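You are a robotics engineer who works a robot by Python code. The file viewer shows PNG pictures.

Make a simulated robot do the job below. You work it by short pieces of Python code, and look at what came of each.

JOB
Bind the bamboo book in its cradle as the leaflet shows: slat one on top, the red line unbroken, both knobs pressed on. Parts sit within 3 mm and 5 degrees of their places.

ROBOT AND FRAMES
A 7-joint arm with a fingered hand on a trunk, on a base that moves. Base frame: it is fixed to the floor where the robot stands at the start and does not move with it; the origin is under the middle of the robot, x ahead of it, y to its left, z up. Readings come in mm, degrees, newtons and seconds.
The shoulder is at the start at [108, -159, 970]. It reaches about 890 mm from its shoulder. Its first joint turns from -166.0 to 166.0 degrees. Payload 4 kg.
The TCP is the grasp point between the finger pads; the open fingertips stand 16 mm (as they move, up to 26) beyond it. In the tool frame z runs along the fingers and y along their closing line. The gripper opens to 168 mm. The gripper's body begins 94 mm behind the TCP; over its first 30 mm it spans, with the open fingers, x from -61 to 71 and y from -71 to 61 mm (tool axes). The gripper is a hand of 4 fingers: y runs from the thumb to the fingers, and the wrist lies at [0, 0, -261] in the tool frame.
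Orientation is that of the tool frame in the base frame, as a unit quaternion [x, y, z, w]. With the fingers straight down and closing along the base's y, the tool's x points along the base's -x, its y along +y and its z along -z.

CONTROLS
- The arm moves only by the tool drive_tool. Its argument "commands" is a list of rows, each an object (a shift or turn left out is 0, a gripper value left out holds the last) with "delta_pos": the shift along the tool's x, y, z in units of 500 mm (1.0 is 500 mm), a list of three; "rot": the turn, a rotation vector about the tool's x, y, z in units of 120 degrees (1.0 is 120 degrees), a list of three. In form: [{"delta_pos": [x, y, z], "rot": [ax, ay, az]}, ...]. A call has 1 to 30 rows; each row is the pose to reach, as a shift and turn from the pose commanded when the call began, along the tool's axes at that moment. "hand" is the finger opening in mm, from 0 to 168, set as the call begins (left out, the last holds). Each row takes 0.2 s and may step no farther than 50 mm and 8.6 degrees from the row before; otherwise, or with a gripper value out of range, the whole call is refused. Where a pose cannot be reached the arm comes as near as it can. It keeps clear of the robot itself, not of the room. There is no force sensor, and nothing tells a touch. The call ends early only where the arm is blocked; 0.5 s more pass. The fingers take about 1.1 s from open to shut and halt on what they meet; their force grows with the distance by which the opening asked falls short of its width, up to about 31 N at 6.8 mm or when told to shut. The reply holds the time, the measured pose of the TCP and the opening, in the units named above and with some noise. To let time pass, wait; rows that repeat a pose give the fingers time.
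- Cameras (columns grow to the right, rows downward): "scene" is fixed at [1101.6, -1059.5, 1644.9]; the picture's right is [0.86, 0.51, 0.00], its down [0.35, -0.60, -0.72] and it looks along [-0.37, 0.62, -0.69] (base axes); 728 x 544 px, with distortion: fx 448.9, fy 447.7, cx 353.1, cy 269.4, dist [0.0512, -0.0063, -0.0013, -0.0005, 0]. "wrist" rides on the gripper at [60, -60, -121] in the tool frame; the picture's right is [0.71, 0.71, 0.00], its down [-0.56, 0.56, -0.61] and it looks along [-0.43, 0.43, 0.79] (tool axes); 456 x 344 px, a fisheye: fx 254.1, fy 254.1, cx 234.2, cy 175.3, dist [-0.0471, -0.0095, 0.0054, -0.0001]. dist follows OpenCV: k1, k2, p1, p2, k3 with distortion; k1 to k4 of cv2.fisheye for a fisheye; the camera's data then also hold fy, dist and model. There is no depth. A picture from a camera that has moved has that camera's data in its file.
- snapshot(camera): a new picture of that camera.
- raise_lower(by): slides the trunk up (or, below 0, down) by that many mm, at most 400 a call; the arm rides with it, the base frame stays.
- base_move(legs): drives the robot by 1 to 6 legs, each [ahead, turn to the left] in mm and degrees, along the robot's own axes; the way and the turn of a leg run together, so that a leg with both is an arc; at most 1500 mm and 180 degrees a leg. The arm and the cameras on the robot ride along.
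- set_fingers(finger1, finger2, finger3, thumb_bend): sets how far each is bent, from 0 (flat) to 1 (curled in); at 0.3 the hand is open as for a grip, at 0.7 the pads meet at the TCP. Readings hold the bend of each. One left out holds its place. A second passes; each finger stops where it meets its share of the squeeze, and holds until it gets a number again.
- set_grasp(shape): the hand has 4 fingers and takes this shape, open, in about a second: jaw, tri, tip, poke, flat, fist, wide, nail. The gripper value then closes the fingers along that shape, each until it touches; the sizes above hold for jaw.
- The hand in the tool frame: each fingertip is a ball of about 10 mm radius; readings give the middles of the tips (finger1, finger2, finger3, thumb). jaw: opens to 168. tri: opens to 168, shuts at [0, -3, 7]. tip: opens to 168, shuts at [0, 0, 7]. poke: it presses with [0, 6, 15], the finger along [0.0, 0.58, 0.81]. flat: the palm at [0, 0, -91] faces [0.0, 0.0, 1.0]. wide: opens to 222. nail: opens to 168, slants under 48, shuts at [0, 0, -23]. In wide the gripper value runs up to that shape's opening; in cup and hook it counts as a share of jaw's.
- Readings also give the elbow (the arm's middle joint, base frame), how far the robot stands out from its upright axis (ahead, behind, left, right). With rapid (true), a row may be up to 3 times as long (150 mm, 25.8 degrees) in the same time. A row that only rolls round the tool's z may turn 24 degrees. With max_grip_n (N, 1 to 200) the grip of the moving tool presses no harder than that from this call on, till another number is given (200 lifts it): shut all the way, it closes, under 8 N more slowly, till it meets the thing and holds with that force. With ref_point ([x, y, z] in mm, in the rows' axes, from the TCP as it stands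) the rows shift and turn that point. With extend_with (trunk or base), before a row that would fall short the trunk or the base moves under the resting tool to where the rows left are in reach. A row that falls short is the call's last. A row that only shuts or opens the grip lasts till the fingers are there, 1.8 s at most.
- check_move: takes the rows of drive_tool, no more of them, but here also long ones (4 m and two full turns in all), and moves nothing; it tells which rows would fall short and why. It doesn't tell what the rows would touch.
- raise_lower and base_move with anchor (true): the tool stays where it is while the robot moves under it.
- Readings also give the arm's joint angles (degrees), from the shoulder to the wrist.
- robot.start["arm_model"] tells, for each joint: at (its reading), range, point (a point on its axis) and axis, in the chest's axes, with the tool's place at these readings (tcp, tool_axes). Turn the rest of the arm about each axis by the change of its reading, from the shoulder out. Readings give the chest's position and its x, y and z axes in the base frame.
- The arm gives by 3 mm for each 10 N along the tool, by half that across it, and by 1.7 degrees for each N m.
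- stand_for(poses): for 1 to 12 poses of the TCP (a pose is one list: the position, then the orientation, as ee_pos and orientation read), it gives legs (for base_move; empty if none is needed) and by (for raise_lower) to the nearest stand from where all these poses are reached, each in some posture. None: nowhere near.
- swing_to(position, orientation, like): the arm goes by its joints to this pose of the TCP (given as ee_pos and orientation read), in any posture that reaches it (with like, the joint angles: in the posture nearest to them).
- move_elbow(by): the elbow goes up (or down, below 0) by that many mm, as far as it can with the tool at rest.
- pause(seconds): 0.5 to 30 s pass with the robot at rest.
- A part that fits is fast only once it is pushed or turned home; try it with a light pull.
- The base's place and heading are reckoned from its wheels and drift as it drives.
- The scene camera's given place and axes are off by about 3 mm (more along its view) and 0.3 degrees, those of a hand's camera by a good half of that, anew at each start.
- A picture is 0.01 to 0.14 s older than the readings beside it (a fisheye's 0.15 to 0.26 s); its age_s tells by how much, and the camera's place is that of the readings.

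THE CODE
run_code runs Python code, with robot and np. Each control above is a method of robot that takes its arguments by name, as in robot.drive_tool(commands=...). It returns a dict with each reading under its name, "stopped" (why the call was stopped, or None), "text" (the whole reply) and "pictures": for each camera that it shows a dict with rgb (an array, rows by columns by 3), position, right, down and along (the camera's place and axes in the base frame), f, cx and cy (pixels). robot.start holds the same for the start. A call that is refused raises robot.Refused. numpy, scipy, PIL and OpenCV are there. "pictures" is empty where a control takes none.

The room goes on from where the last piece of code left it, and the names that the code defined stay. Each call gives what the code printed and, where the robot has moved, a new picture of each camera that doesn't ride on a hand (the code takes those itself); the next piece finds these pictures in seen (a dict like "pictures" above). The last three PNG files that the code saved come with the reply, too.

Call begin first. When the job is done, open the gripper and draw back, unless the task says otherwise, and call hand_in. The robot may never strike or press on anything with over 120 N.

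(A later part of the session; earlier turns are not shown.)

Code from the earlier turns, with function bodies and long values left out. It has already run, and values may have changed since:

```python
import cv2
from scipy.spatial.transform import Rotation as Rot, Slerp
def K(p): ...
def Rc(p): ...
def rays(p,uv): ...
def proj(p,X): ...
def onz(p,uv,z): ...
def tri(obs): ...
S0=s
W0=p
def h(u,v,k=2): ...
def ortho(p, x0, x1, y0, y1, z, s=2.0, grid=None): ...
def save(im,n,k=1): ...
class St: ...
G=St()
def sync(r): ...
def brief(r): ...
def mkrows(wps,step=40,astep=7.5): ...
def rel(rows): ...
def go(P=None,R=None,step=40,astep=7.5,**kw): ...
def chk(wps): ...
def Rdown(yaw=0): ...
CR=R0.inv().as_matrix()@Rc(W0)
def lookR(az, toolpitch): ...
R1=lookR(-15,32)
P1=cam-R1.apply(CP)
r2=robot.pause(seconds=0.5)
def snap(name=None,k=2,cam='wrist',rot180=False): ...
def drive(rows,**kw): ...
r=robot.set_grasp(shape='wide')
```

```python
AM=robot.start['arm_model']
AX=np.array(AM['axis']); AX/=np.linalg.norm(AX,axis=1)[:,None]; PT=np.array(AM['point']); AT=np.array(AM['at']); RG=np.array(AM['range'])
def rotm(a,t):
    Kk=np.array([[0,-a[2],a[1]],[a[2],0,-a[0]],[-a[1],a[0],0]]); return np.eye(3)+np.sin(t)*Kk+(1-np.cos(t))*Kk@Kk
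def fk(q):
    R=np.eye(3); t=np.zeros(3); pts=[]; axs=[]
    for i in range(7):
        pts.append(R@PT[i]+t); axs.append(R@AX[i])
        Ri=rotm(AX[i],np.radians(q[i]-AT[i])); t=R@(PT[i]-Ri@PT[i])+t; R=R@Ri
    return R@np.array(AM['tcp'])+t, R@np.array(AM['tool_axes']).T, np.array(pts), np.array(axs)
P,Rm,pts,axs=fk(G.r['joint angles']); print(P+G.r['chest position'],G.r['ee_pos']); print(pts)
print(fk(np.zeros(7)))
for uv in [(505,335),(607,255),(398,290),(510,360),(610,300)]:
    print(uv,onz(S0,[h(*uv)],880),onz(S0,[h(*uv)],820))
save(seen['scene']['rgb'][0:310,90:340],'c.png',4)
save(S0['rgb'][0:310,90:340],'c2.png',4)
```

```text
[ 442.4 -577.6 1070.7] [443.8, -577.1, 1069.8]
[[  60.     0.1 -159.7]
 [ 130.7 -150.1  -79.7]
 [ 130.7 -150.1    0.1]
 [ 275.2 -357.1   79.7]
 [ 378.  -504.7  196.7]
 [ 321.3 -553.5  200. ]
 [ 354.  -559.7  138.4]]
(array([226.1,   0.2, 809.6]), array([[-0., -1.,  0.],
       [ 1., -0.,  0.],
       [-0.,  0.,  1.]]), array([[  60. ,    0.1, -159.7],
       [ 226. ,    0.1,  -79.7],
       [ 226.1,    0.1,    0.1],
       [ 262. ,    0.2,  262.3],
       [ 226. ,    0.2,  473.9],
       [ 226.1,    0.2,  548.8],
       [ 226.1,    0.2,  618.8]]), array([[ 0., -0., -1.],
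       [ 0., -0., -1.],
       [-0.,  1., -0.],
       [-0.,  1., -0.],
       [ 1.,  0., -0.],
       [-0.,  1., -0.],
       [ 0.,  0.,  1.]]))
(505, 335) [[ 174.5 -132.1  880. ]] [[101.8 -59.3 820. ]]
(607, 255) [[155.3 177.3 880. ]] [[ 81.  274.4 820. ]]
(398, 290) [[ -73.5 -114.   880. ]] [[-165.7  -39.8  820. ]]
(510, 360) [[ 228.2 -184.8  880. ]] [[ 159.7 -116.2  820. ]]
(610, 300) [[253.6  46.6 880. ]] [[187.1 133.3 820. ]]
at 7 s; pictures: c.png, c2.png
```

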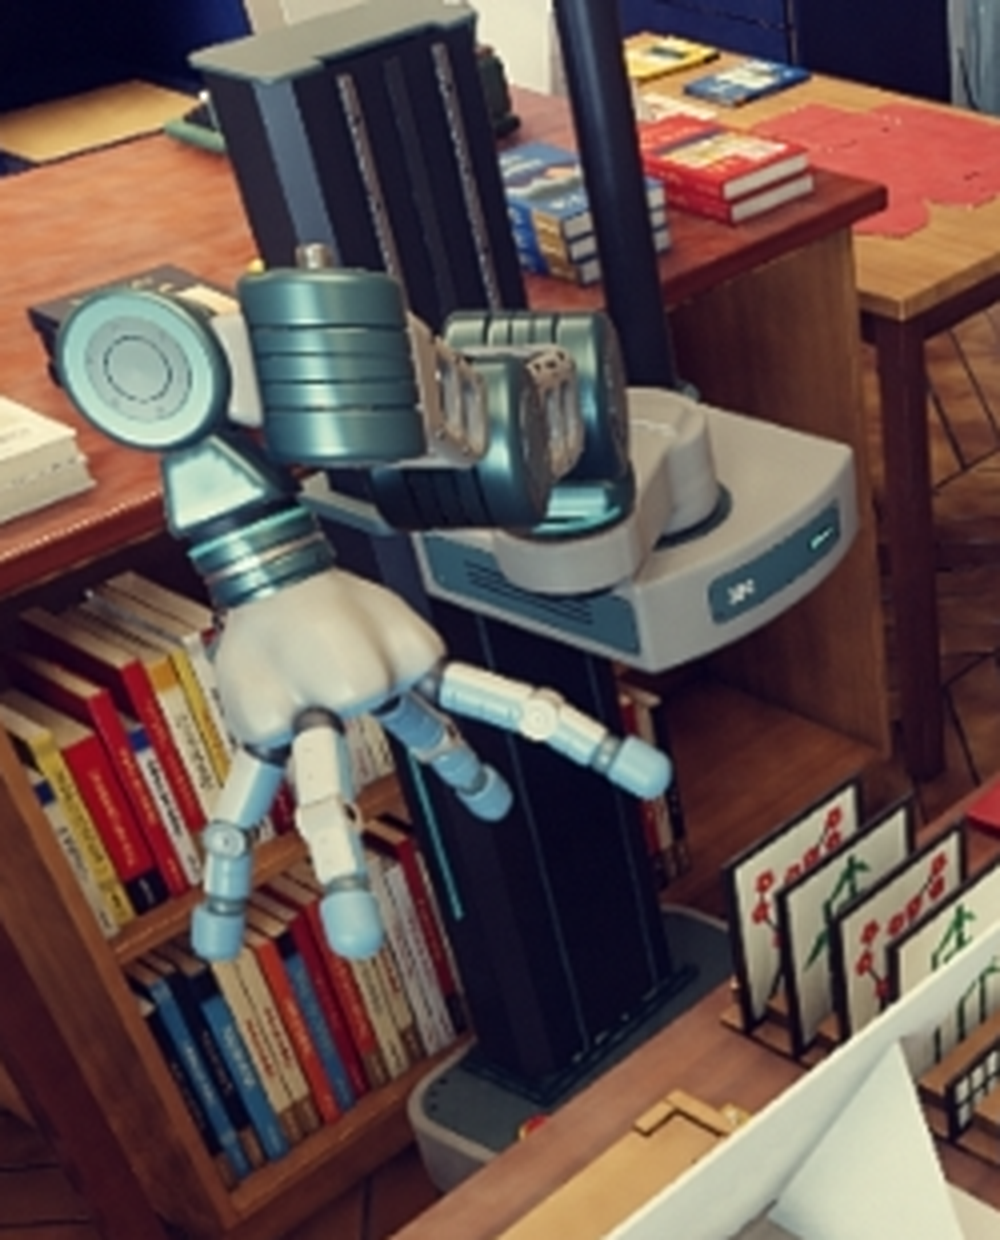

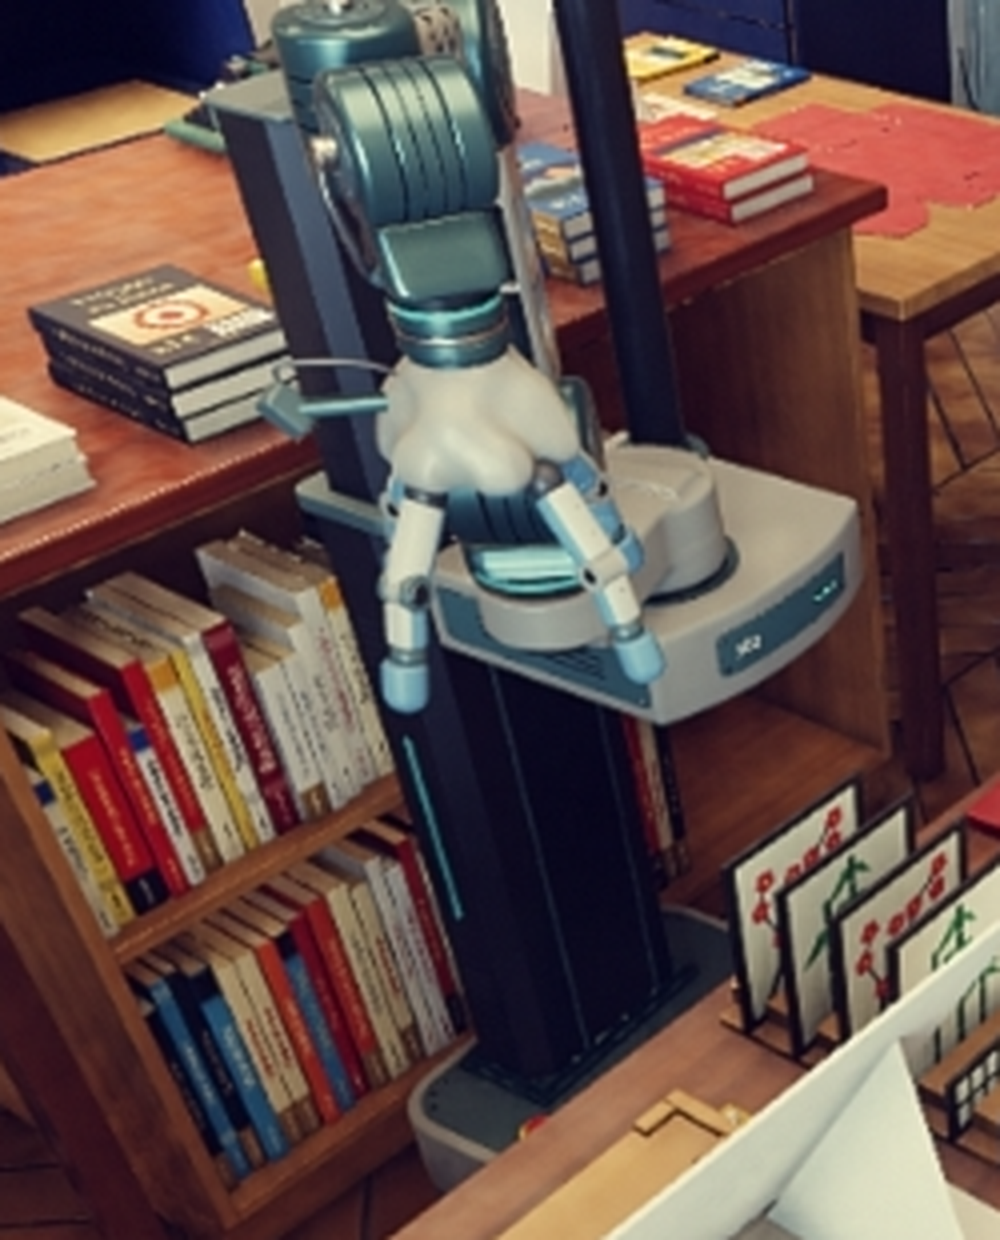

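```python
print('shelf foot',onz(S0,[h(300,628),h(622,380),h(275,655),h(632,385),h(745,312)],0))
print('shelf top',[onz(S0,[h(130,305),h(620,95)],z) for z in (850,900,950)])
print('tbl leg',onz(S0,[h(1072,550)],0))
print('edge',onz(S0,[h(153,791),h(400,598),h(530,497),h(760,322),h(850,255)],860))
print('edge W0',onz(W0,[h(145,20),h(300,165),h(440,305),h(560,440)],860))
print('base W0',[onz(W0,[h(555,85),h(685,240),h(620,10)],z) for z in (200,250,300)])
print(robot.stand_for(poses=[[490,-600,1000,*Rdown(0).as_quat()],[890,20,880,*Rdown(90).as_quat()],[940,200,870,*Rdown(0).as_quat()]]))
```

```text
shelf foot [[-448.2 -342.2    0. ]
 [-391.8  916.2    0. ]
 [-432.3 -427.6   -0. ]
 [-348.1  909.2    0. ]
 [-258.4 1496.8    0. ]]
shelf top [array([[-459.7, -353.4,  850. ],
       [-359.2,  961.7,  850. ]]), array([[-361.5, -397.8,  900. ],
       [-267.3,  834.5,  900. ]]), array([[-263.3, -442.2,  950. ],
       [-175.4,  707.4,  950. ]])]
tbl leg [[1061.   863.3    0. ]]
edge [[ 405.9 -929.5  860. ]
 [ 425.  -626.5  860. ]
 [ 441.  -406.2  860. ]
 [ 490.3  144.4  860. ]
 [ 521.   441.2  860. ]]
edge W0 [[ 394.  -640.5  860. ]
 [ 410.6 -452.2  860. ]
 [ 428.3 -293.1  860. ]
 [ 461.2  -93.5  860. ]]
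base W0 [array([[ 223.6, -226.5,  200. ],
       [ 221.1,  244.4,  200. ],
       [  10.8, -263.9,  200. ]]), array([[ 225. , -236.8,  250. ],
       [ 222.7,  210.8,  250. ],
       [  22.8, -272.3,  250. ]]), array([[ 226.5, -247.2,  300. ],
       [ 224.3,  177.1,  300. ],
       [  34.8, -280.8,  300. ]])]
{'stopped': None, 'text': 'legs: [[225.0, 0.0], [0.0, 30.0]]\nby: 0.0', 'legs': [[225.0, 0.0], [0.0, 30.0]], 'by': 0.0, 'pictures': {}}
at 7 s; pictures: scene
```

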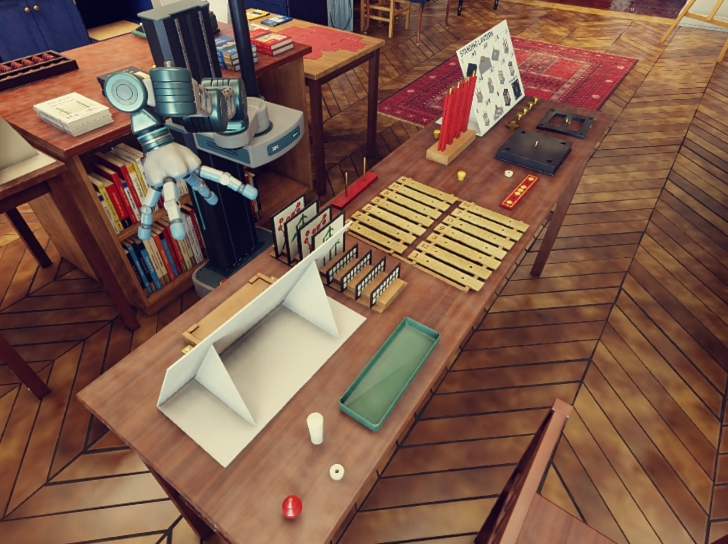

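```python
r=robot.set_grasp(shape='jaw'); G.r=r
r=go([330,-373,1140],Rdown(0)); print(brief(r))
r=go([300,-200,1120],Rdown(45)); print(brief(r), r['elbow'])
ims=[]
for sh in ('nail','tip'):
    r=robot.set_grasp(shape=sh); G.r=r; print(sh,r['width'],r['fingertips'],r['bend'])
    for w in (80,60,48,42,36,28,20,10):
        r=go(hand=w); r=robot.pause(seconds=0.6); G.r=r
        print(w,r['width'],r['fingertips'],r['bend'])
        if w in (48,28): ims.append(snap()['rgb'])
save(np.vstack([np.hstack(ims[:2]),np.hstack(ims[2:])]),'w.png',1.6)
```

```text
t=10.8 pos=[327.0, -371.7, 1140.6] q=[0.002, 1.0, 0.001, 0.003] w=167.7 stop=None J=[97.1, -63.1, 7.3, 80.3, 8.7, 92.2, -132.5]
t=12.8 pos=[299.6, -197.7, 1119.8] q=[-0.384, 0.923, 0.001, 0.002] w=167.7 stop=None J=[94.6, -85.8, -15.0, 108.3, -3.7, 86.5, -140.2] [14.4, -160.8, 1359.9]
nail 167.7 [[119.8, -0.5, -8.8], [0.0, 94.2, 6.6], [-119.1, 0.2, -9.3], [-0.1, -93.8, 6.5]] [0.09, 0.3, 0.08, 0.3]
80 78.5 [[124.2, -0.5, -12.7], [-0.4, 48.7, 6.7], [-125.0, 0.0, -13.1], [-0.6, -48.9, 7.0]] [0.04, 0.51, 0.03, 0.51]
60 60.0 [[123.4, -0.1, -12.2], [0.5, 38.1, -8.5], [-123.3, -0.2, -12.0], [-0.4, -39.2, -8.0]] [0.06, 0.58, 0.06, 0.45]
48 47.5 [[123.6, 0.1, -12.6], [-0.5, 32.9, -23.0], [-125.8, 0.2, -12.9], [0.3, -33.1, -22.0]] [0.04, 0.64, 0.03, 0.45]
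42 42.5 [[123.6, 0.1, -12.6], [0.2, 29.7, -23.9], [-123.6, 0.1, -13.2], [0.2, -31.4, -22.9]] [0.05, 0.66, 0.05, 0.45]
36 36.1 [[124.6, -0.9, -13.4], [0.4, 28.2, -24.6], [-123.7, -0.4, -11.5], [0.0, -28.1, -22.7]] [0.04, 0.68, 0.05, 0.45]
28 28.5 [[124.8, -0.5, -12.4], [0.1, 23.8, -24.0], [-124.3, 0.1, -13.5], [0.1, -23.4, -22.5]] [0.05, 0.71, 0.04, 0.46]
20 20.1 [[123.8, 0.0, -12.5], [-0.4, 19.1, -23.3], [-123.5, 0.1, -12.9], [-0.5, -20.2, -23.1]] [0.04, 0.73, 0.04, 0.5]
10 10.5 [[123.8, 0.0, -12.5], [-0.2, 14.6, -24.0], [-124.5, 0.0, -11.4], [-0.1, -14.2, -22.6]] [0.05, 0.75, 0.05, 0.54]
tip 167.3 [[123.8, 0.0, -12.5], [0.3, 90.1, 8.4], [-124.5, 0.0, -11.4], [0.6, -91.8, 6.7]] [0.05, 0.32, 0.05, 0.3]
80 80.0 [[124.3, 0.2, -13.0], [-0.1, 49.0, 5.8], [-124.5, 0.0, -11.4], [0.0, -48.6, 5.6]] [0.04, 0.51, 0.05, 0.51]
60 60.6 [[124.3, 0.2, -13.0], [0.1, 39.1, 5.8], [-124.0, 0.0, -13.3], [0.0, -38.0, 6.4]] [0.04, 0.56, 0.04, 0.55]
48 46.7 [[124.0, 0.6, -13.2], [0.1, 33.1, 7.1], [-123.5, -0.2, -13.8], [-0.1, -32.5, 6.3]] [0.04, 0.59, 0.04, 0.59]
42 41.9 [[124.3, 0.7, -12.3], [-0.1, 30.0, 6.5], [-123.7, -0.3, -12.6], [-0.2, -30.8, 7.0]] [0.05, 0.6, 0.05, 0.6]
36 35.5 [[123.8, -0.4, -13.2], [-0.5, 27.6, 7.2], [-123.7, 0.1, -12.9], [0.0, -28.0, 6.4]] [0.04, 0.62, 0.05, 0.61]
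28 27.9 [[123.8, -0.4, -13.2], [-0.1, 22.4, 5.9], [-124.1, 0.7, -11.7], [0.2, -24.1, 7.4]] [0.04, 0.64, 0.05, 0.64]
20 20.7 [[123.8, -0.4, -13.2], [0.3, 19.0, 5.7], [-124.5, -0.2, -12.9], [-0.4, -20.5, 7.6]] [0.04, 0.66, 0.04, 0.65]
10 11.3 [[123.7, 1.1, -13.6], [0.1, 13.5, 5.9], [-124.0, 0.3, -13.1], [-0.6, -15.2, 6.3]] [0.04, 0.68, 0.04, 0.67]
at 43 s; pictures: scene, w.png
```

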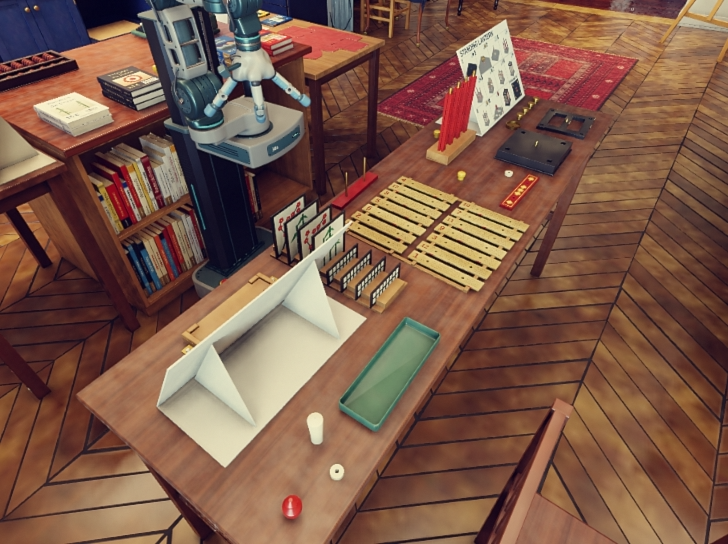

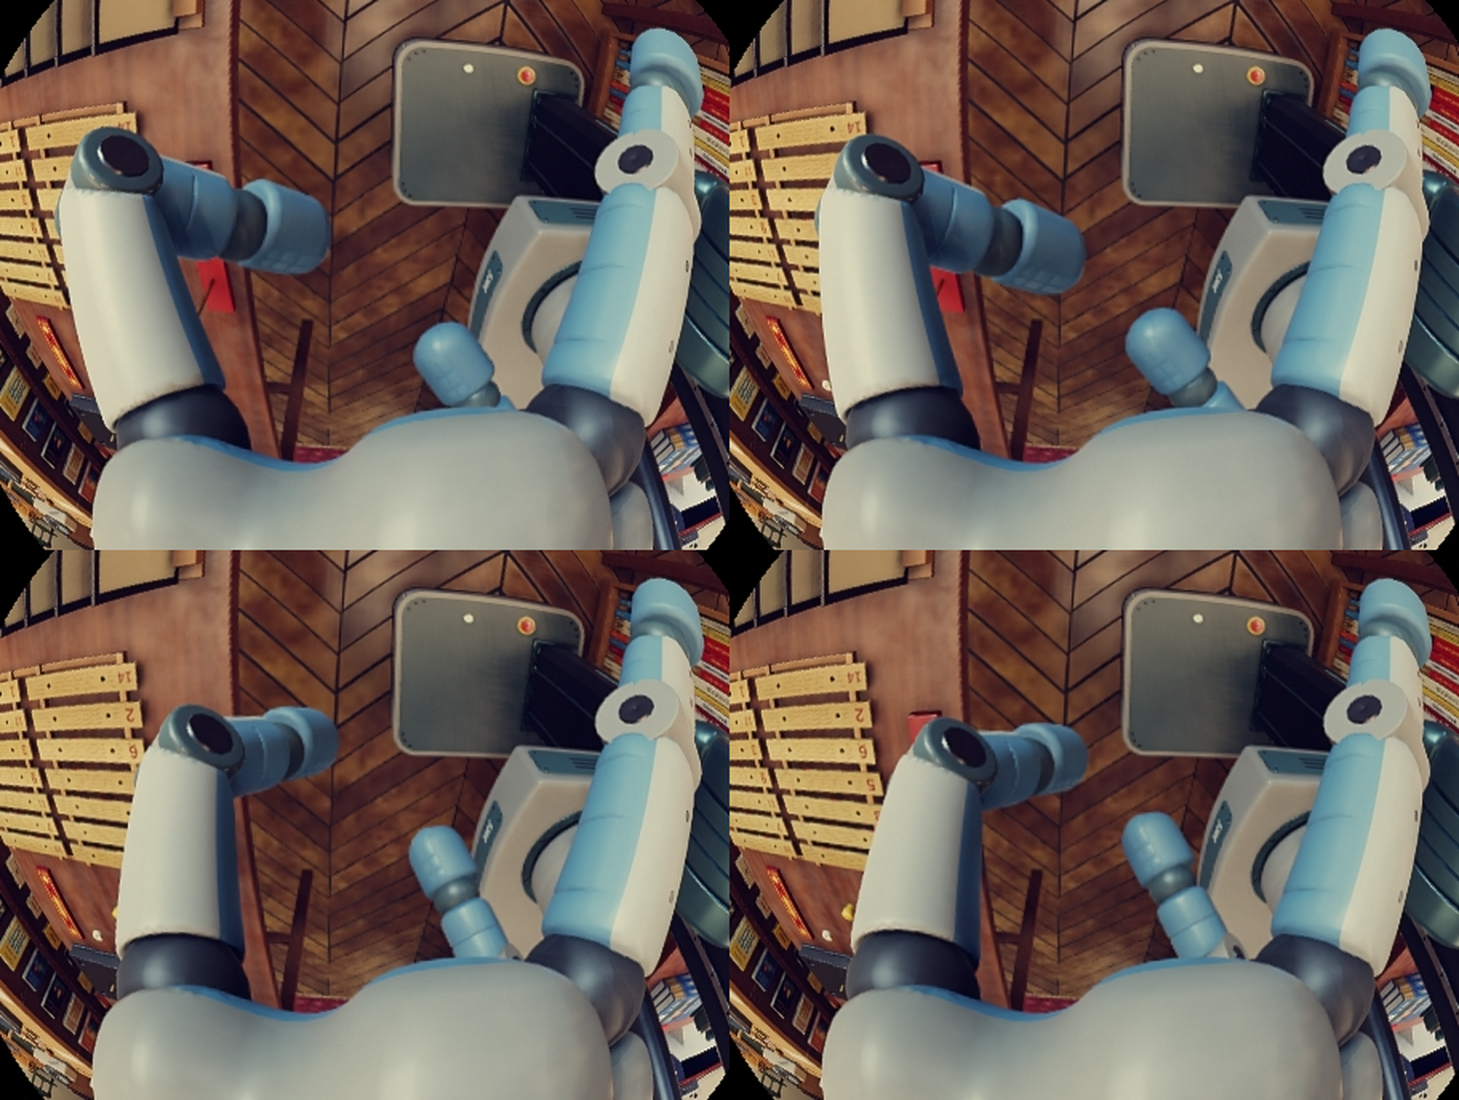

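```python
r=robot.set_grasp(shape='wide'); G.r=r
def snapavg(n=4,name=None,k=3,rot180=True):
    G.r=robot.pause(seconds=0.5)
    ps=[robot.snapshot(camera='wrist')['pictures']['wrist'] for i in range(n)]
    p=dict(ps[0]); p['rgb']=np.mean([q['rgb'] for q in ps],0).round().astype(np.uint8)
    for k_ in ('position','right','down','along'): p[k_]=np.mean([q[k_] for q in ps],0)
    p['sd']=np.std([q['position'] for q in ps],0), np.degrees(np.std([q['along'] for q in ps],0))
    p['ee']=(np.array(G.r['ee_pos']),Rot.from_quat(G.r['orientation'])); p['tips']=np.array(G.r['fingertips']); p['cmd']=(G.P.copy(),G.R); p['J']=G.r['joint angles']
    if name: save(p['rgb'][::-1,::-1].copy() if rot180 else p['rgb'],name,k)
    return p
r=go([480,-60,1090],Rdown(-45)); print(brief(r), r['elbow'])
V1=snapavg(4,'w.png'); print(V1['sd'],V1['position'])
```

```text
t=47.2 pos=[478.6, -58.9, 1093.5] q=[0.384, 0.923, -0.001, -0.001] w=221.6 stop=None J=[67.3, -82.5, 9.4, 87.0, 1.0, 83.7, -30.6] [200.0, -133.8, 1351.7]
(array([0., 0., 0.]), array([0., 0., 0.])) [ 394.9  -59.1 1212.6]
at 48 s; pictures: scene, w.png
```

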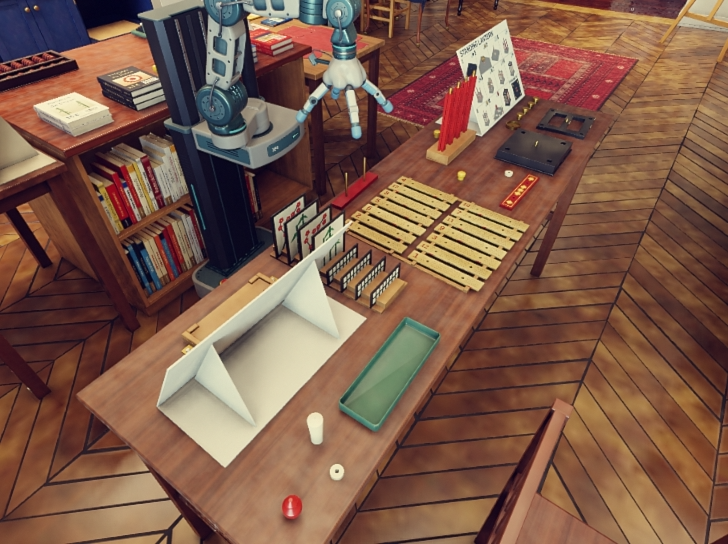

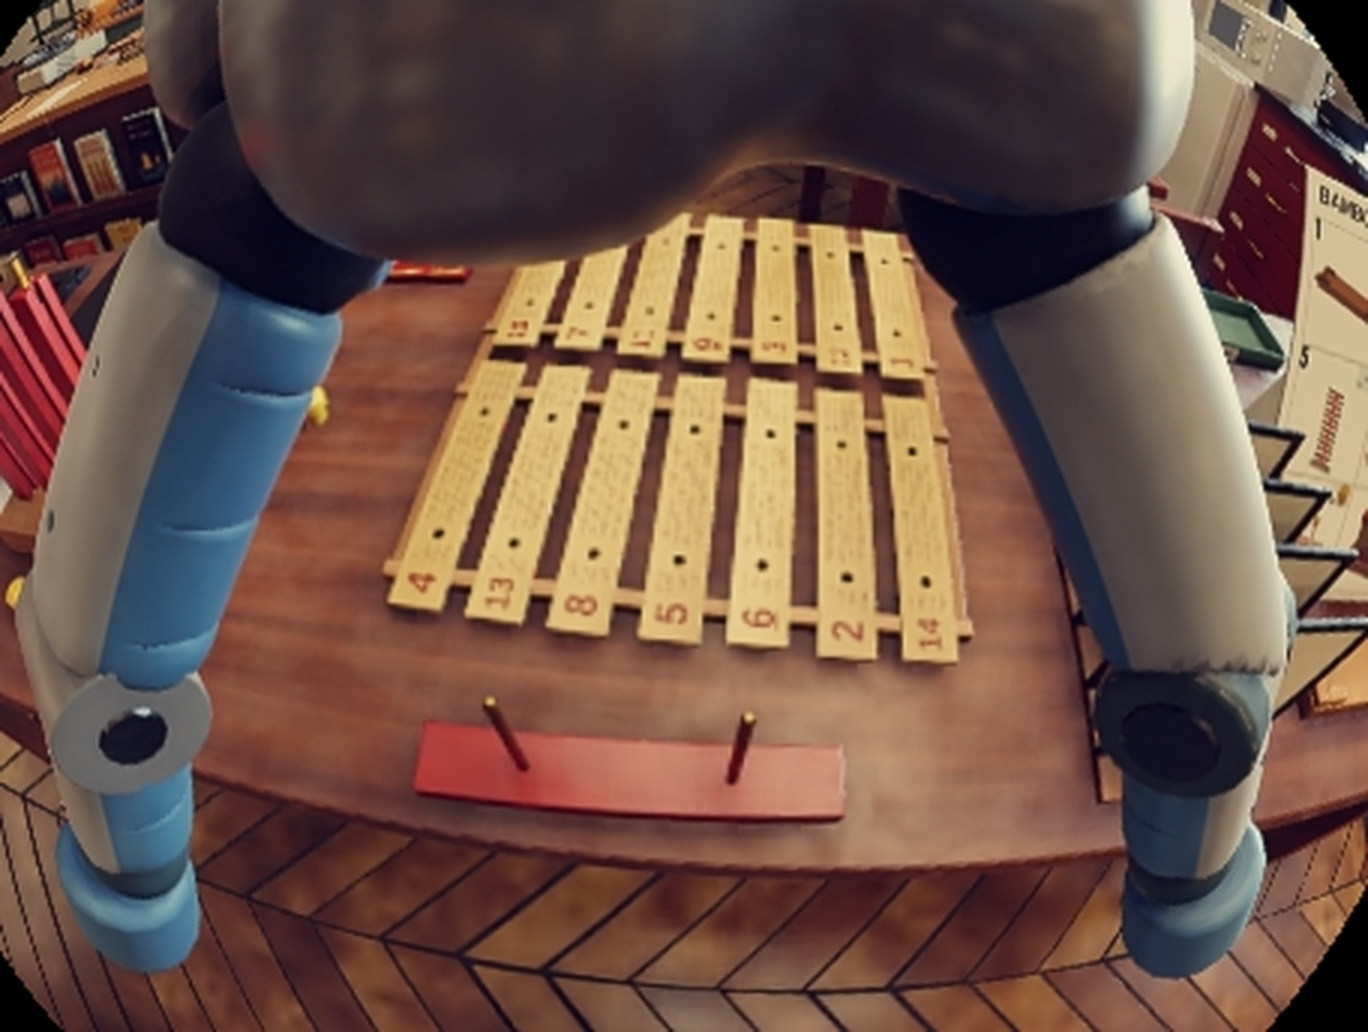

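```python
def snapavg(n=3,name=None,k=3,rot180=True,wait=0.5):
    if wait: G.r=robot.pause(seconds=wait)
    ps=[];rs=[]
    for i in range(n):
        G.r=robot.pause(seconds=0.5); rs.append(G.r)
        ps.append(robot.snapshot(camera='wrist')['pictures']['wrist'])
    p=dict(ps[0]); p['rgb']=np.mean([q['rgb'] for q in ps],0).round().astype(np.uint8)
    for k_ in ('position','right','down','along'): p[k_]=np.mean([q[k_] for q in ps],0)
    p['all']=[(q['position'],q['along'],r['ee_pos'],r['orientation']) for q,r in zip(ps,rs)]
    p['ee']=(np.mean([r['ee_pos'] for r in rs],0),Rot.from_quat([r['orientation'] for r in rs]).mean()); p['tips']=np.mean([r['fingertips'] for r in rs],0); p['cmd']=(G.P.copy(),G.R); p['J']=G.r['joint angles']
    if name: save(p['rgb'][::-1,::-1].copy() if rot180 else p['rgb'],name,k)
    return p
V1=snapavg(5)
for a in V1['all']: print(a[0],a[1]*1000,a[2],a[3])
VS=[V1]
for P,yaw in [([600,-80,1010],-45),([640,-20,1010],-110),([640,-130,1030],20)]:
    print(chk([(P,Rdown(yaw))]))
```

```text
[ 394.9  -59.2 1212.6] [ 613.9    2.6 -789.4] [478.5, -58.9, 1093.3] [0.382, 0.924, -0.001, 0.0]
[ 394.9  -59.2 1212.6] [ 613.9    2.6 -789.4] [478.5, -58.9, 1093.3] [0.382, 0.924, -0.001, 0.0]
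[ 394.9  -59.2 1212.6] [ 613.9    2.6 -789.4] [478.5, -59.0, 1093.4] [0.382, 0.924, -0.001, 0.0]
[ 394.9  -59.2 1212.6] [ 613.9    2.6 -789.4] [478.5, -59.0, 1093.4] [0.382, 0.924, -0.001, 0.0]
[ 394.9  -59.2 1212.6] [ 613.9    2.6 -789.4] [478.5, -59.0, 1093.4] [0.382, 0.924, -0.001, 0.0]
every row is in reach
fingertips at the last pose, as now bent (base frame): [[513.0, 6.0, 1023.0], [685.0, 7.0, 1023.0], [684.0, -165.0, 1023.0], [512.0, -165.0, 1023.0]]
every row is in reach
fingertips at the last pose, as now bent (base frame): [[680.0, 95.0, 1023.0], [753.0, -61.0, 1023.0], [597.0, -133.0, 1023.0], [524.0, 23.0, 1023.0]]
every row is in reach
fingertips at the last pose, as now bent (base frame): [[525.0, -171.0, 1043.0], [596.0, -14.0, 1043.0], [752.0, -88.0, 1043.0], [680.0, -244.0, 1043.0]]
at 51 s; pictures: scene
```

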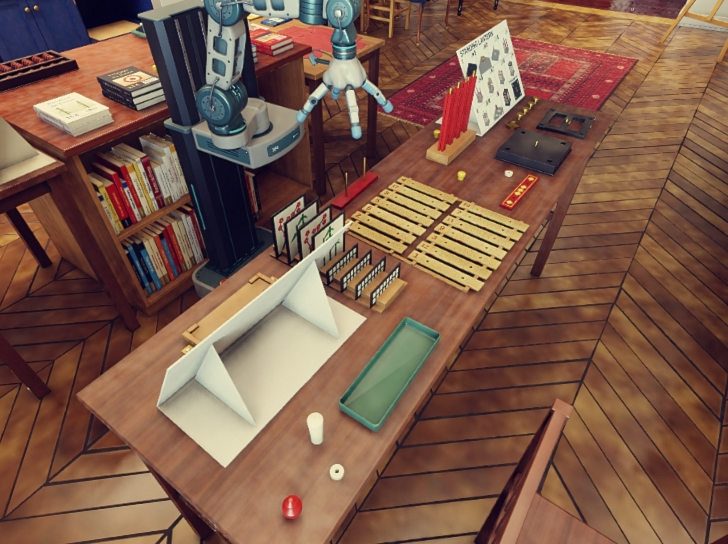

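```python
def snapavg(n=2,name=None,k=3,rot180=True,wait=0.5):
    if wait: G.r=robot.pause(seconds=wait)
    ps=[robot.snapshot(camera='wrist')['pictures']['wrist'] for i in range(n)]
    p=dict(ps[0]); p['rgb']=np.mean([q['rgb'] for q in ps],0).round().astype(np.uint8)
    r=G.r
    p['ee']=(np.array(r['ee_pos']),Rot.from_quat(r['orientation'])); p['tips']=np.array(r['fingertips']); p['cmd']=(G.P.copy(),G.R); p['J']=r['joint angles']; p['base']=r['robot x, y, heading']
    if name: save(p['rgb'][::-1,::-1].copy() if rot180 else p['rgb'],name,k)
    return p
for i,(P,yaw) in enumerate([([600,-80,1030],-45),([640,-20,1020],-110),([640,-110,1040],20)]):
    r=go(P,Rdown(yaw)); V=snapavg(2,f'w{i}.png',2.5); VS.append(V); print(brief(G.r))
```

```text
t=52.5 pos=[597.7, -80.5, 1033.1] q=[0.381, 0.924, -0.001, 0.001] w=221.6 stop=None J=[59.6, -67.6, 31.9, 66.8, 0.5, 81.3, -37.6]
t=55.4 pos=[639.0, -19.5, 1020.5] q=[0.819, 0.574, 0.002, 0.002] w=221.6 stop=None J=[47.9, -60.5, 37.9, 60.0, 0.6, 81.9, 32.0]
t=59.8 pos=[638.9, -108.1, 1043.1] q=[-0.176, 0.984, 0.001, 0.001] w=221.6 stop=None J=[55.2, -55.0, 42.0, 48.4, -22.2, 89.4, -88.2]
at 60 s; pictures: scene, w0.png, w1.png, w2.png
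```

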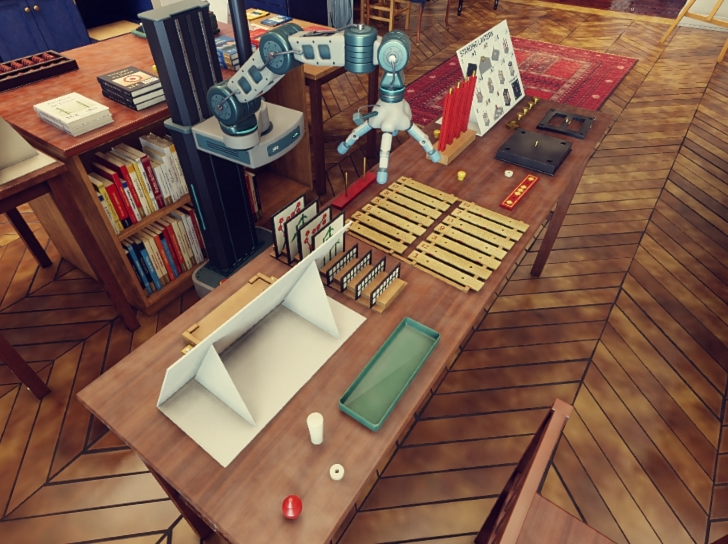

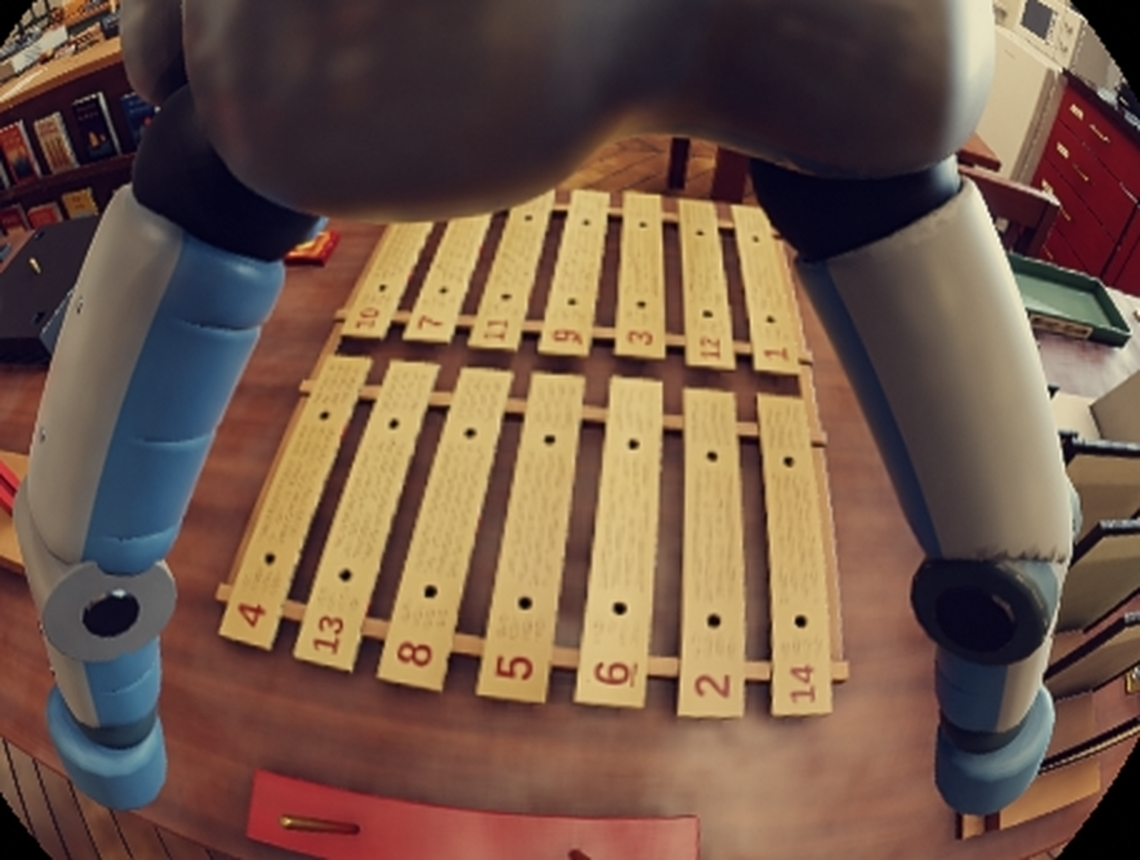

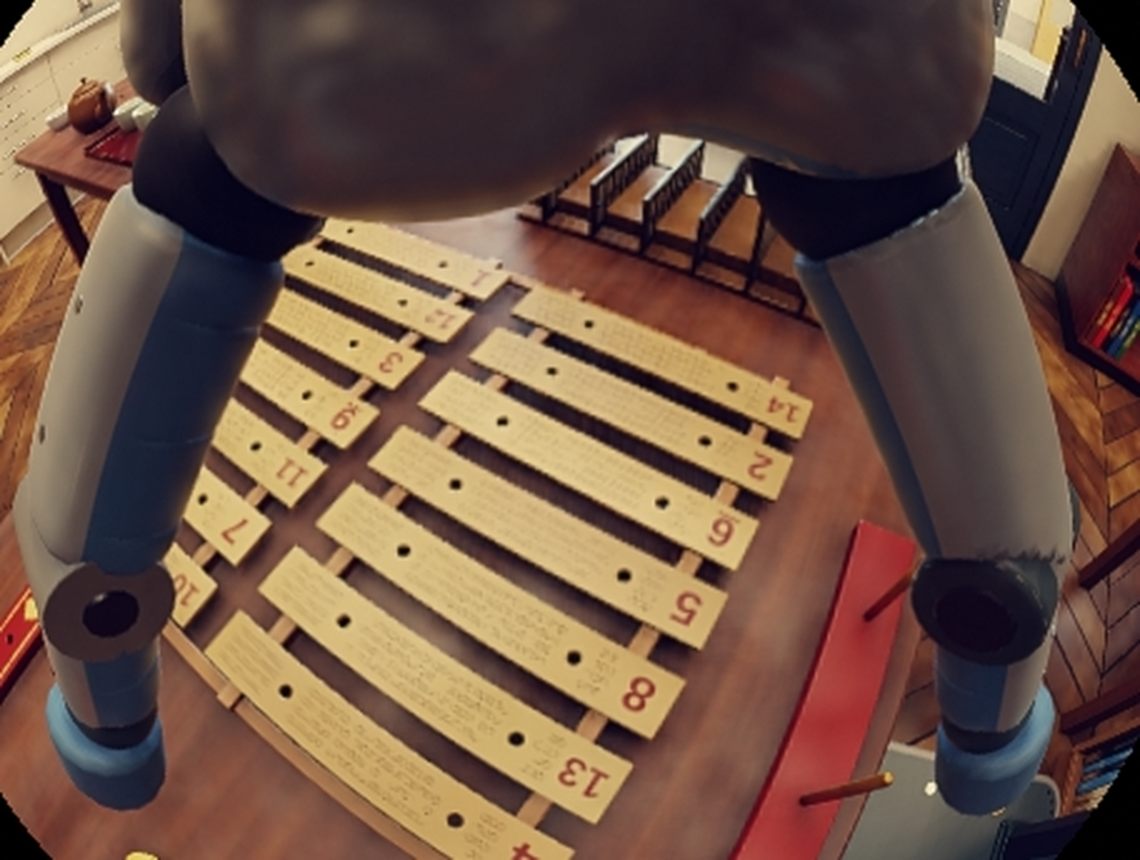

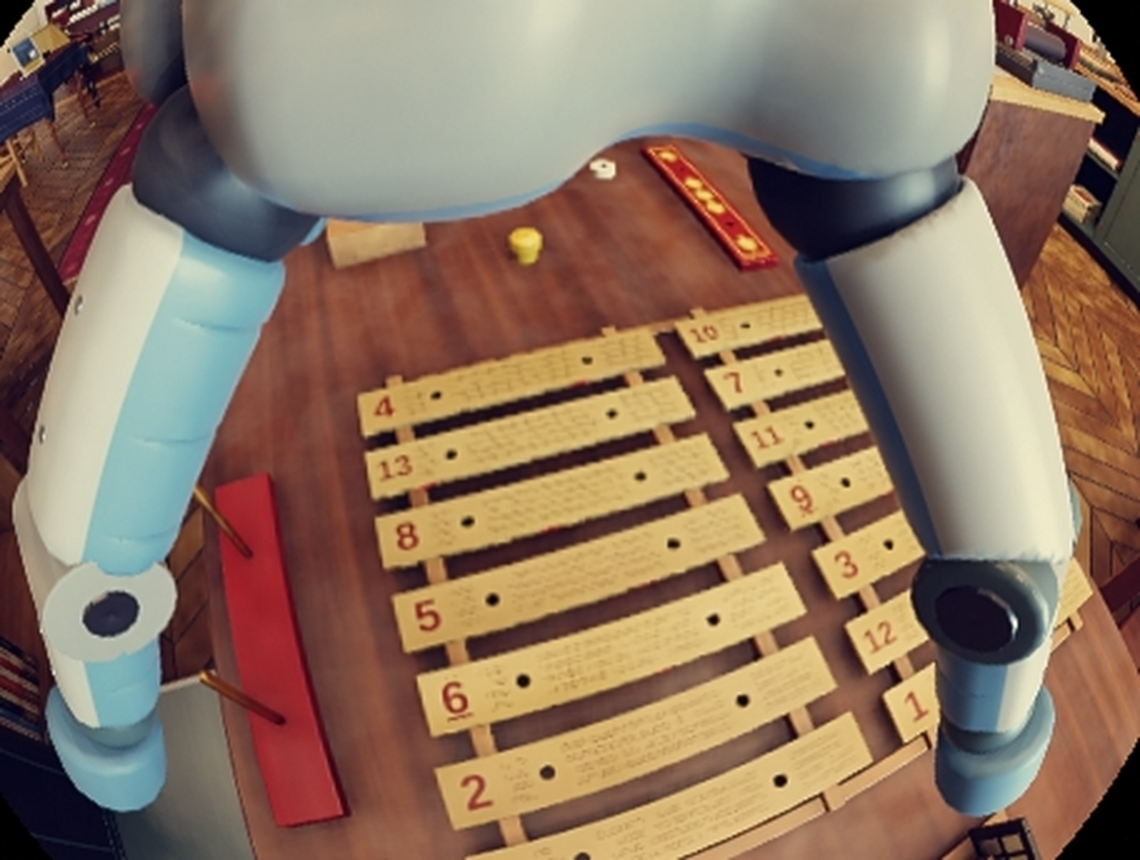

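```python
def u180(u,v,k): return (455-((u+.5)/k-.5), 343-((v+.5)/k-.5))
def blob(p,uv,rad=5):
    g=p['rgb'].astype(float)[...,:2].mean(2); u,v=uv
    for it in range(3):
        iu,iv=int(round(u)),int(round(v))
        if iu<rad+1 or iv<rad+1 or iu>g.shape[1]-rad-2 or iv>g.shape[0]-rad-2: return None
        w=g[iv-rad:iv+rad+1,iu-rad:iu+rad+1]; Y,X=np.mgrid[iv-rad:iv+rad+1,iu-rad:iu+rad+1]
        m=np.hypot(X-u,Y-v)<=rad; bg=np.percentile(w[m],65); d=np.clip(bg-w-0.25*(bg-w[m].min()),0,None)*m
        if d.sum()<1 or bg-w[m].min()<35 or bg<110: return None
        u,v=(d*X).sum()/d.sum(),(d*Y).sum()/d.sum()
    return np.array([u,v])
H0={4:[(270,559),(324,415)],13:[(346,575),(394,424)],8:[(430,592),(470,433)],5:[(525,603),(549,440)],6:[(620,608),(633,444)],2:[(713,621),(712,456)],14:[(801,621),(789,461)],
    10:[(382,288)],7:[(444,290)],11:[(506,297),(528,217)],9:[(572,302),(586,222)],3:[(641,304),(643,224)],12:[(707,314),(700,233)],1:[(770,320),(756,239)]}
print(tri([(VS[1],u180(525,603,2.5)),(VS[2],u180(624,575,2.5)),(VS[3],u180(493,600,2.5))]))
z0=tri([(VS[1],u180(525,603,2.5)),(VS[2],u180(624,575,2.5)),(VS[3],u180(493,600,2.5))])[0][2]
OBS={}
for n,L in H0.items():
    for j,uv in enumerate(L):
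        X=onz(VS[1],[u180(*uv,2.5)],z0)[0]; ob=[]
        for i,V in enumerate(VS):
            pr=proj(V,X)[0]; b=blob(V,pr,4)
            if b is not None and np.linalg.norm(b-pr)<3.5: ob.append((i,b))
        if len(ob)>=2:
            OBS[(n,j)]=ob; print(n,j,[i for i,b in ob],*tri([(VS[i],b) for i,b in ob]))
```

```text
(array([626. , -66.7, 864.7]), [0.27, 0.16, 0.15])
4 0 [0, 1, 2, 3] [643.4  72.7 864.7] [0.3, 0.5, 0.3, 0.48]
4 1 [0, 1, 2, 3] [741.7  60.4 864.7] [0.12, 0.5, 0.18, 0.23]
13 0 [0, 1, 2, 3] [637.2  26.4 864.8] [0.14, 0.29, 0.25, 0.27]
13 1 [0, 1, 2, 3] [735.3  14.3 865. ] [0.19, 0.57, 0.45, 0.33]
8 0 [0, 1, 2, 3] [630.7 -19.2 864.7] [0.44, 0.4, 0.51, 0.48]
8 1 [0, 1, 2, 3] [728.7 -32.4 865.1] [0.47, 0.36, 0.52, 0.34]
5 0 [0, 1, 2, 3] [625.9 -66.6 865.3] [0.46, 0.28, 0.52, 0.42]
5 1 [0, 1, 2, 3] [724.1 -77.6 865.4] [0.13, 0.7, 0.39, 0.44]
6 0 [0, 1, 2, 3] [ 622.8 -112.2  865.3] [0.33, 0.38, 0.5, 0.53]
6 1 [0, 1, 2, 3] [ 721.2 -124.9  865. ] [0.32, 0.52, 0.49, 0.48]
2 0 [0, 1, 2, 3] [ 614.  -158.6  865.8] [0.4, 0.23, 0.39, 0.33]
2 1 [0, 1, 2, 3] [ 712.  -169.6  866.1] [0.28, 0.41, 0.41, 0.39]
14 0 [0, 1, 2] [ 610.2 -204.9  865.4] [0.25, 0.06, 0.27]
14 1 [0, 1, 2, 3] [ 707.8 -216.   866. ] [0.35, 0.27, 0.42, 0.45]
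10 0 [0, 1, 3] [860.8  45.2 864.5] [0.54, 0.55, 0.52]
7 0 [0, 1, 2, 3] [855.1  -1.2 864.6] [0.15, 0.78, 0.53, 0.41]
11 0 [0, 1, 2, 3] [846.5 -46.6 865.2] [0.39, 0.62, 0.64, 0.4]
11 1 [0, 1] [961.9 -59.  854.5] [0.28, 0.28]
9 0 [0, 1, 2, 3] [841.2 -92.1 864.7] [0.15, 0.8, 0.51, 0.46]
9 1 [0, 1] [ 972.2 -107.9  843.3] [0.31, 0.31]
3 0 [0, 1, 2, 3] [ 839.  -140.   865.7] [0.65, 0.54, 0.66, 0.52]
3 1 [0, 1] [ 942.7 -152.4  862.2] [0.41, 0.41]
12 0 [0, 1, 2] [ 831.9 -186.5  864.7] [0.33, 0.14, 0.47]
12 1 [0, 1, 2] [ 930.4 -197.4  865.2] [1.04, 0.75, 0.83]
1 0 [0, 1, 2] [ 828.2 -232.5  864.9] [0.11, 0.4, 0.51]
1 1 [0, 1, 2] [ 926.2 -244.5  865.6] [0.58, 0.65, 0.08]
at 60 s; pictures: none, as the robot has not moved
```

```python
save(ortho(VS[1],560,800,-260,110,865.1,4,20),'o.png')
print('pin tip A',tri([(VS[0],u180(489,703,3)),(VS[1],u180(285,822,2.5)),(VS[2],u180(887,779,2.5))]))
print('pin foot A',tri([(VS[0],u180(525,768,3)),(VS[1],u180(356,829,2.5)),(VS[2],u180(803,801,2.5)),(VS[3],u180(248,553,2.5))]))
print('pin tip B',tri([(VS[0],u180(749,717,3)),(VS[3],u180(204,677,2.5))]))
print('pin foot B',tri([(VS[0],u180(733,781,3)),(VS[2],u180(868,617,2.5)),(VS[3],u180(281,720,2.5))]))
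print('corner',tri([(VS[0],u180(424,722,3)),(VS[1],u180(257,769,2.5)),(VS[3],u180(268,474,2.5))]))
print('corner2',tri([(VS[0],u180(843,747,3)),(VS[1],u180(698,817,2.5)),(VS[3],u180(343,816,2.5)),(VS[2],u180(863,521,2.5))]))
print('knob',tri([(VS[3],u180(526,237,2.5)),(S0,h(922,347))]))
print('washer',tri([(VS[3],u180(602,166,2.5)),(S0,h(1017,344))]))
```

```text
pin tip A (array([506.1,   8.8, 944.1]), [0.32, 0.19, 0.13])
pin foot A (array([506. ,   8.4, 864.6]), [1.26, 1.14, 0.98, 1.65])
pin tip B (array([501. , -91. , 946.7]), [0.19, 0.19])
pin foot B (array([500.6, -90.6, 864.8]), [1.16, 0.51, 0.74])
corner (array([527.3,  61.7, 861.9]), [0.53, 0.75, 0.61])
corner2 (array([ 515.5, -145.5,  864.7]), [0.93, 0.94, 0.48, 1.27])
knob (array([756.6, 195.9, 869.1]), [1.41, 1.41])
washer (array([880.5, 298.6, 856.9]), [0.33, 0.33])
at 60 s; pictures: o.png
```

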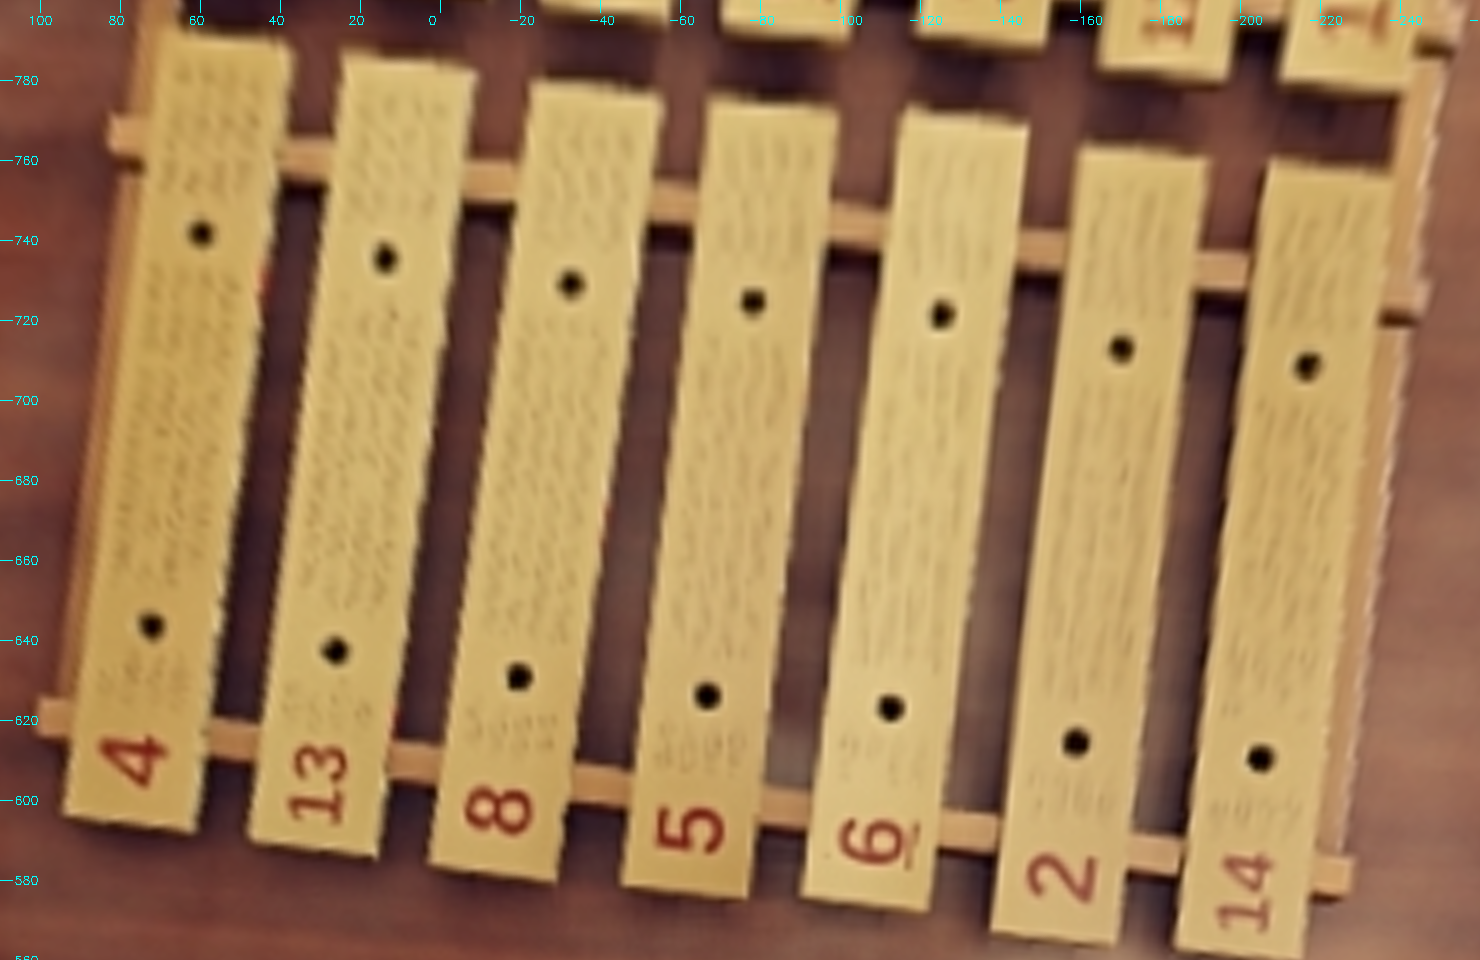

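```python
r=go([560,-80,1060],Rdown(-45))
r=robot.set_grasp(shape='tip'); G.r=r
r=go(hand=32); T32=snapavg(3,'w.png',3,rot180=False,wait=1.2)
def toolcam(p):
    q=dict(p); q['position']=CPg.copy(); q['right'],q['down'],q['along']=CR.T; return q
def getCR(p):
    P,R=p['ee']; return R.inv().apply(p['position']-P), R.inv().as_matrix()@Rc(p)
for V in VS+[T32]:
    a,b=getCR(V); print(a,(b*100).ravel())
CPg=np.array([60,-60,-121.]); 
def plane_img(p,O,U,V,ur,vr,s=5,grid=10):
    us=np.arange(ur[0],ur[1],1/s); vs=np.arange(vr[0],vr[1],1/s); A,B=np.meshgrid(us,vs)
    P=np.array(O,float)+A.reshape(-1,1)*np.array(U,float)+B.reshape(-1,1)*np.array(V,float)
    uv=proj(p,P).reshape(A.shape+(2,)).astype(np.float32); im=cv2.remap(p['rgb'],uv[...,0],uv[...,1],cv2.INTER_CUBIC)
    if grid:
        for u in np.arange(np.ceil(ur[0]/grid)*grid,ur[1],grid):
            c=int(round((u-ur[0])*s)); cv2.line(im,(c,0),(c,8),(0,255,255),1); cv2.putText(im,str(int(u)),(c-10,20),0,0.35,(0,255,255),1)
            for v in np.arange(np.ceil(vr[0]/grid)*grid,vr[1],grid): im[min(int(round((v-vr[0])*s)),im.shape[0]-1),min(c,im.shape[1]-1)]=(0,255,255)
        for v in np.arange(np.ceil(vr[0]/grid)*grid,vr[1],grid):
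            r_=int(round((v-vr[0])*s)); cv2.line(im,(0,r_),(8,r_),(0,255,255),1); cv2.putText(im,str(int(v)),(10,r_+4),0,0.35,(0,255,255),1)
    return im
q=toolcam(T32)
save(plane_img(q,[0,0,0],[1,0,0],[0,0,1],(-100,150),(-130,30),5),'a.png')
save(plane_img(q,[0,0,0],[0,1,0],[0,0,1],(-100,100),(-130,30),5),'b.png')
print(T32['tips'])
```

```text
[  58.9  -59.4 -119.2] [ 71.  -55.6 -43.2  70.4  56.   43.7  -0.1 -61.5  78.9]
[  59.8  -59.8 -121.5] [ 70.7 -56.  -43.3  70.8  55.7  43.5  -0.2 -61.4  79. ]
[  61.4  -59.3 -121.7] [ 70.7 -55.9 -43.4  70.8  55.8  43.3  -0.  -61.3  79. ]
[  61.   -61.4 -119. ] [ 70.7 -55.7 -43.6  70.7  55.7  43.5   0.1 -61.6  78.8]
[  60.8  -59.7 -119.8] [ 70.8 -55.8 -43.3  70.6  55.8  43.6  -0.1 -61.4  78.9]
[[ 124.6    0.7  -13.1]
 [  -0.3   26.8    6.7]
 [-124.9    0.5  -13.1]
 [  -0.5  -25.3    5.9]]
at 68 s; pictures: scene, w.png, a.png, b.png
```

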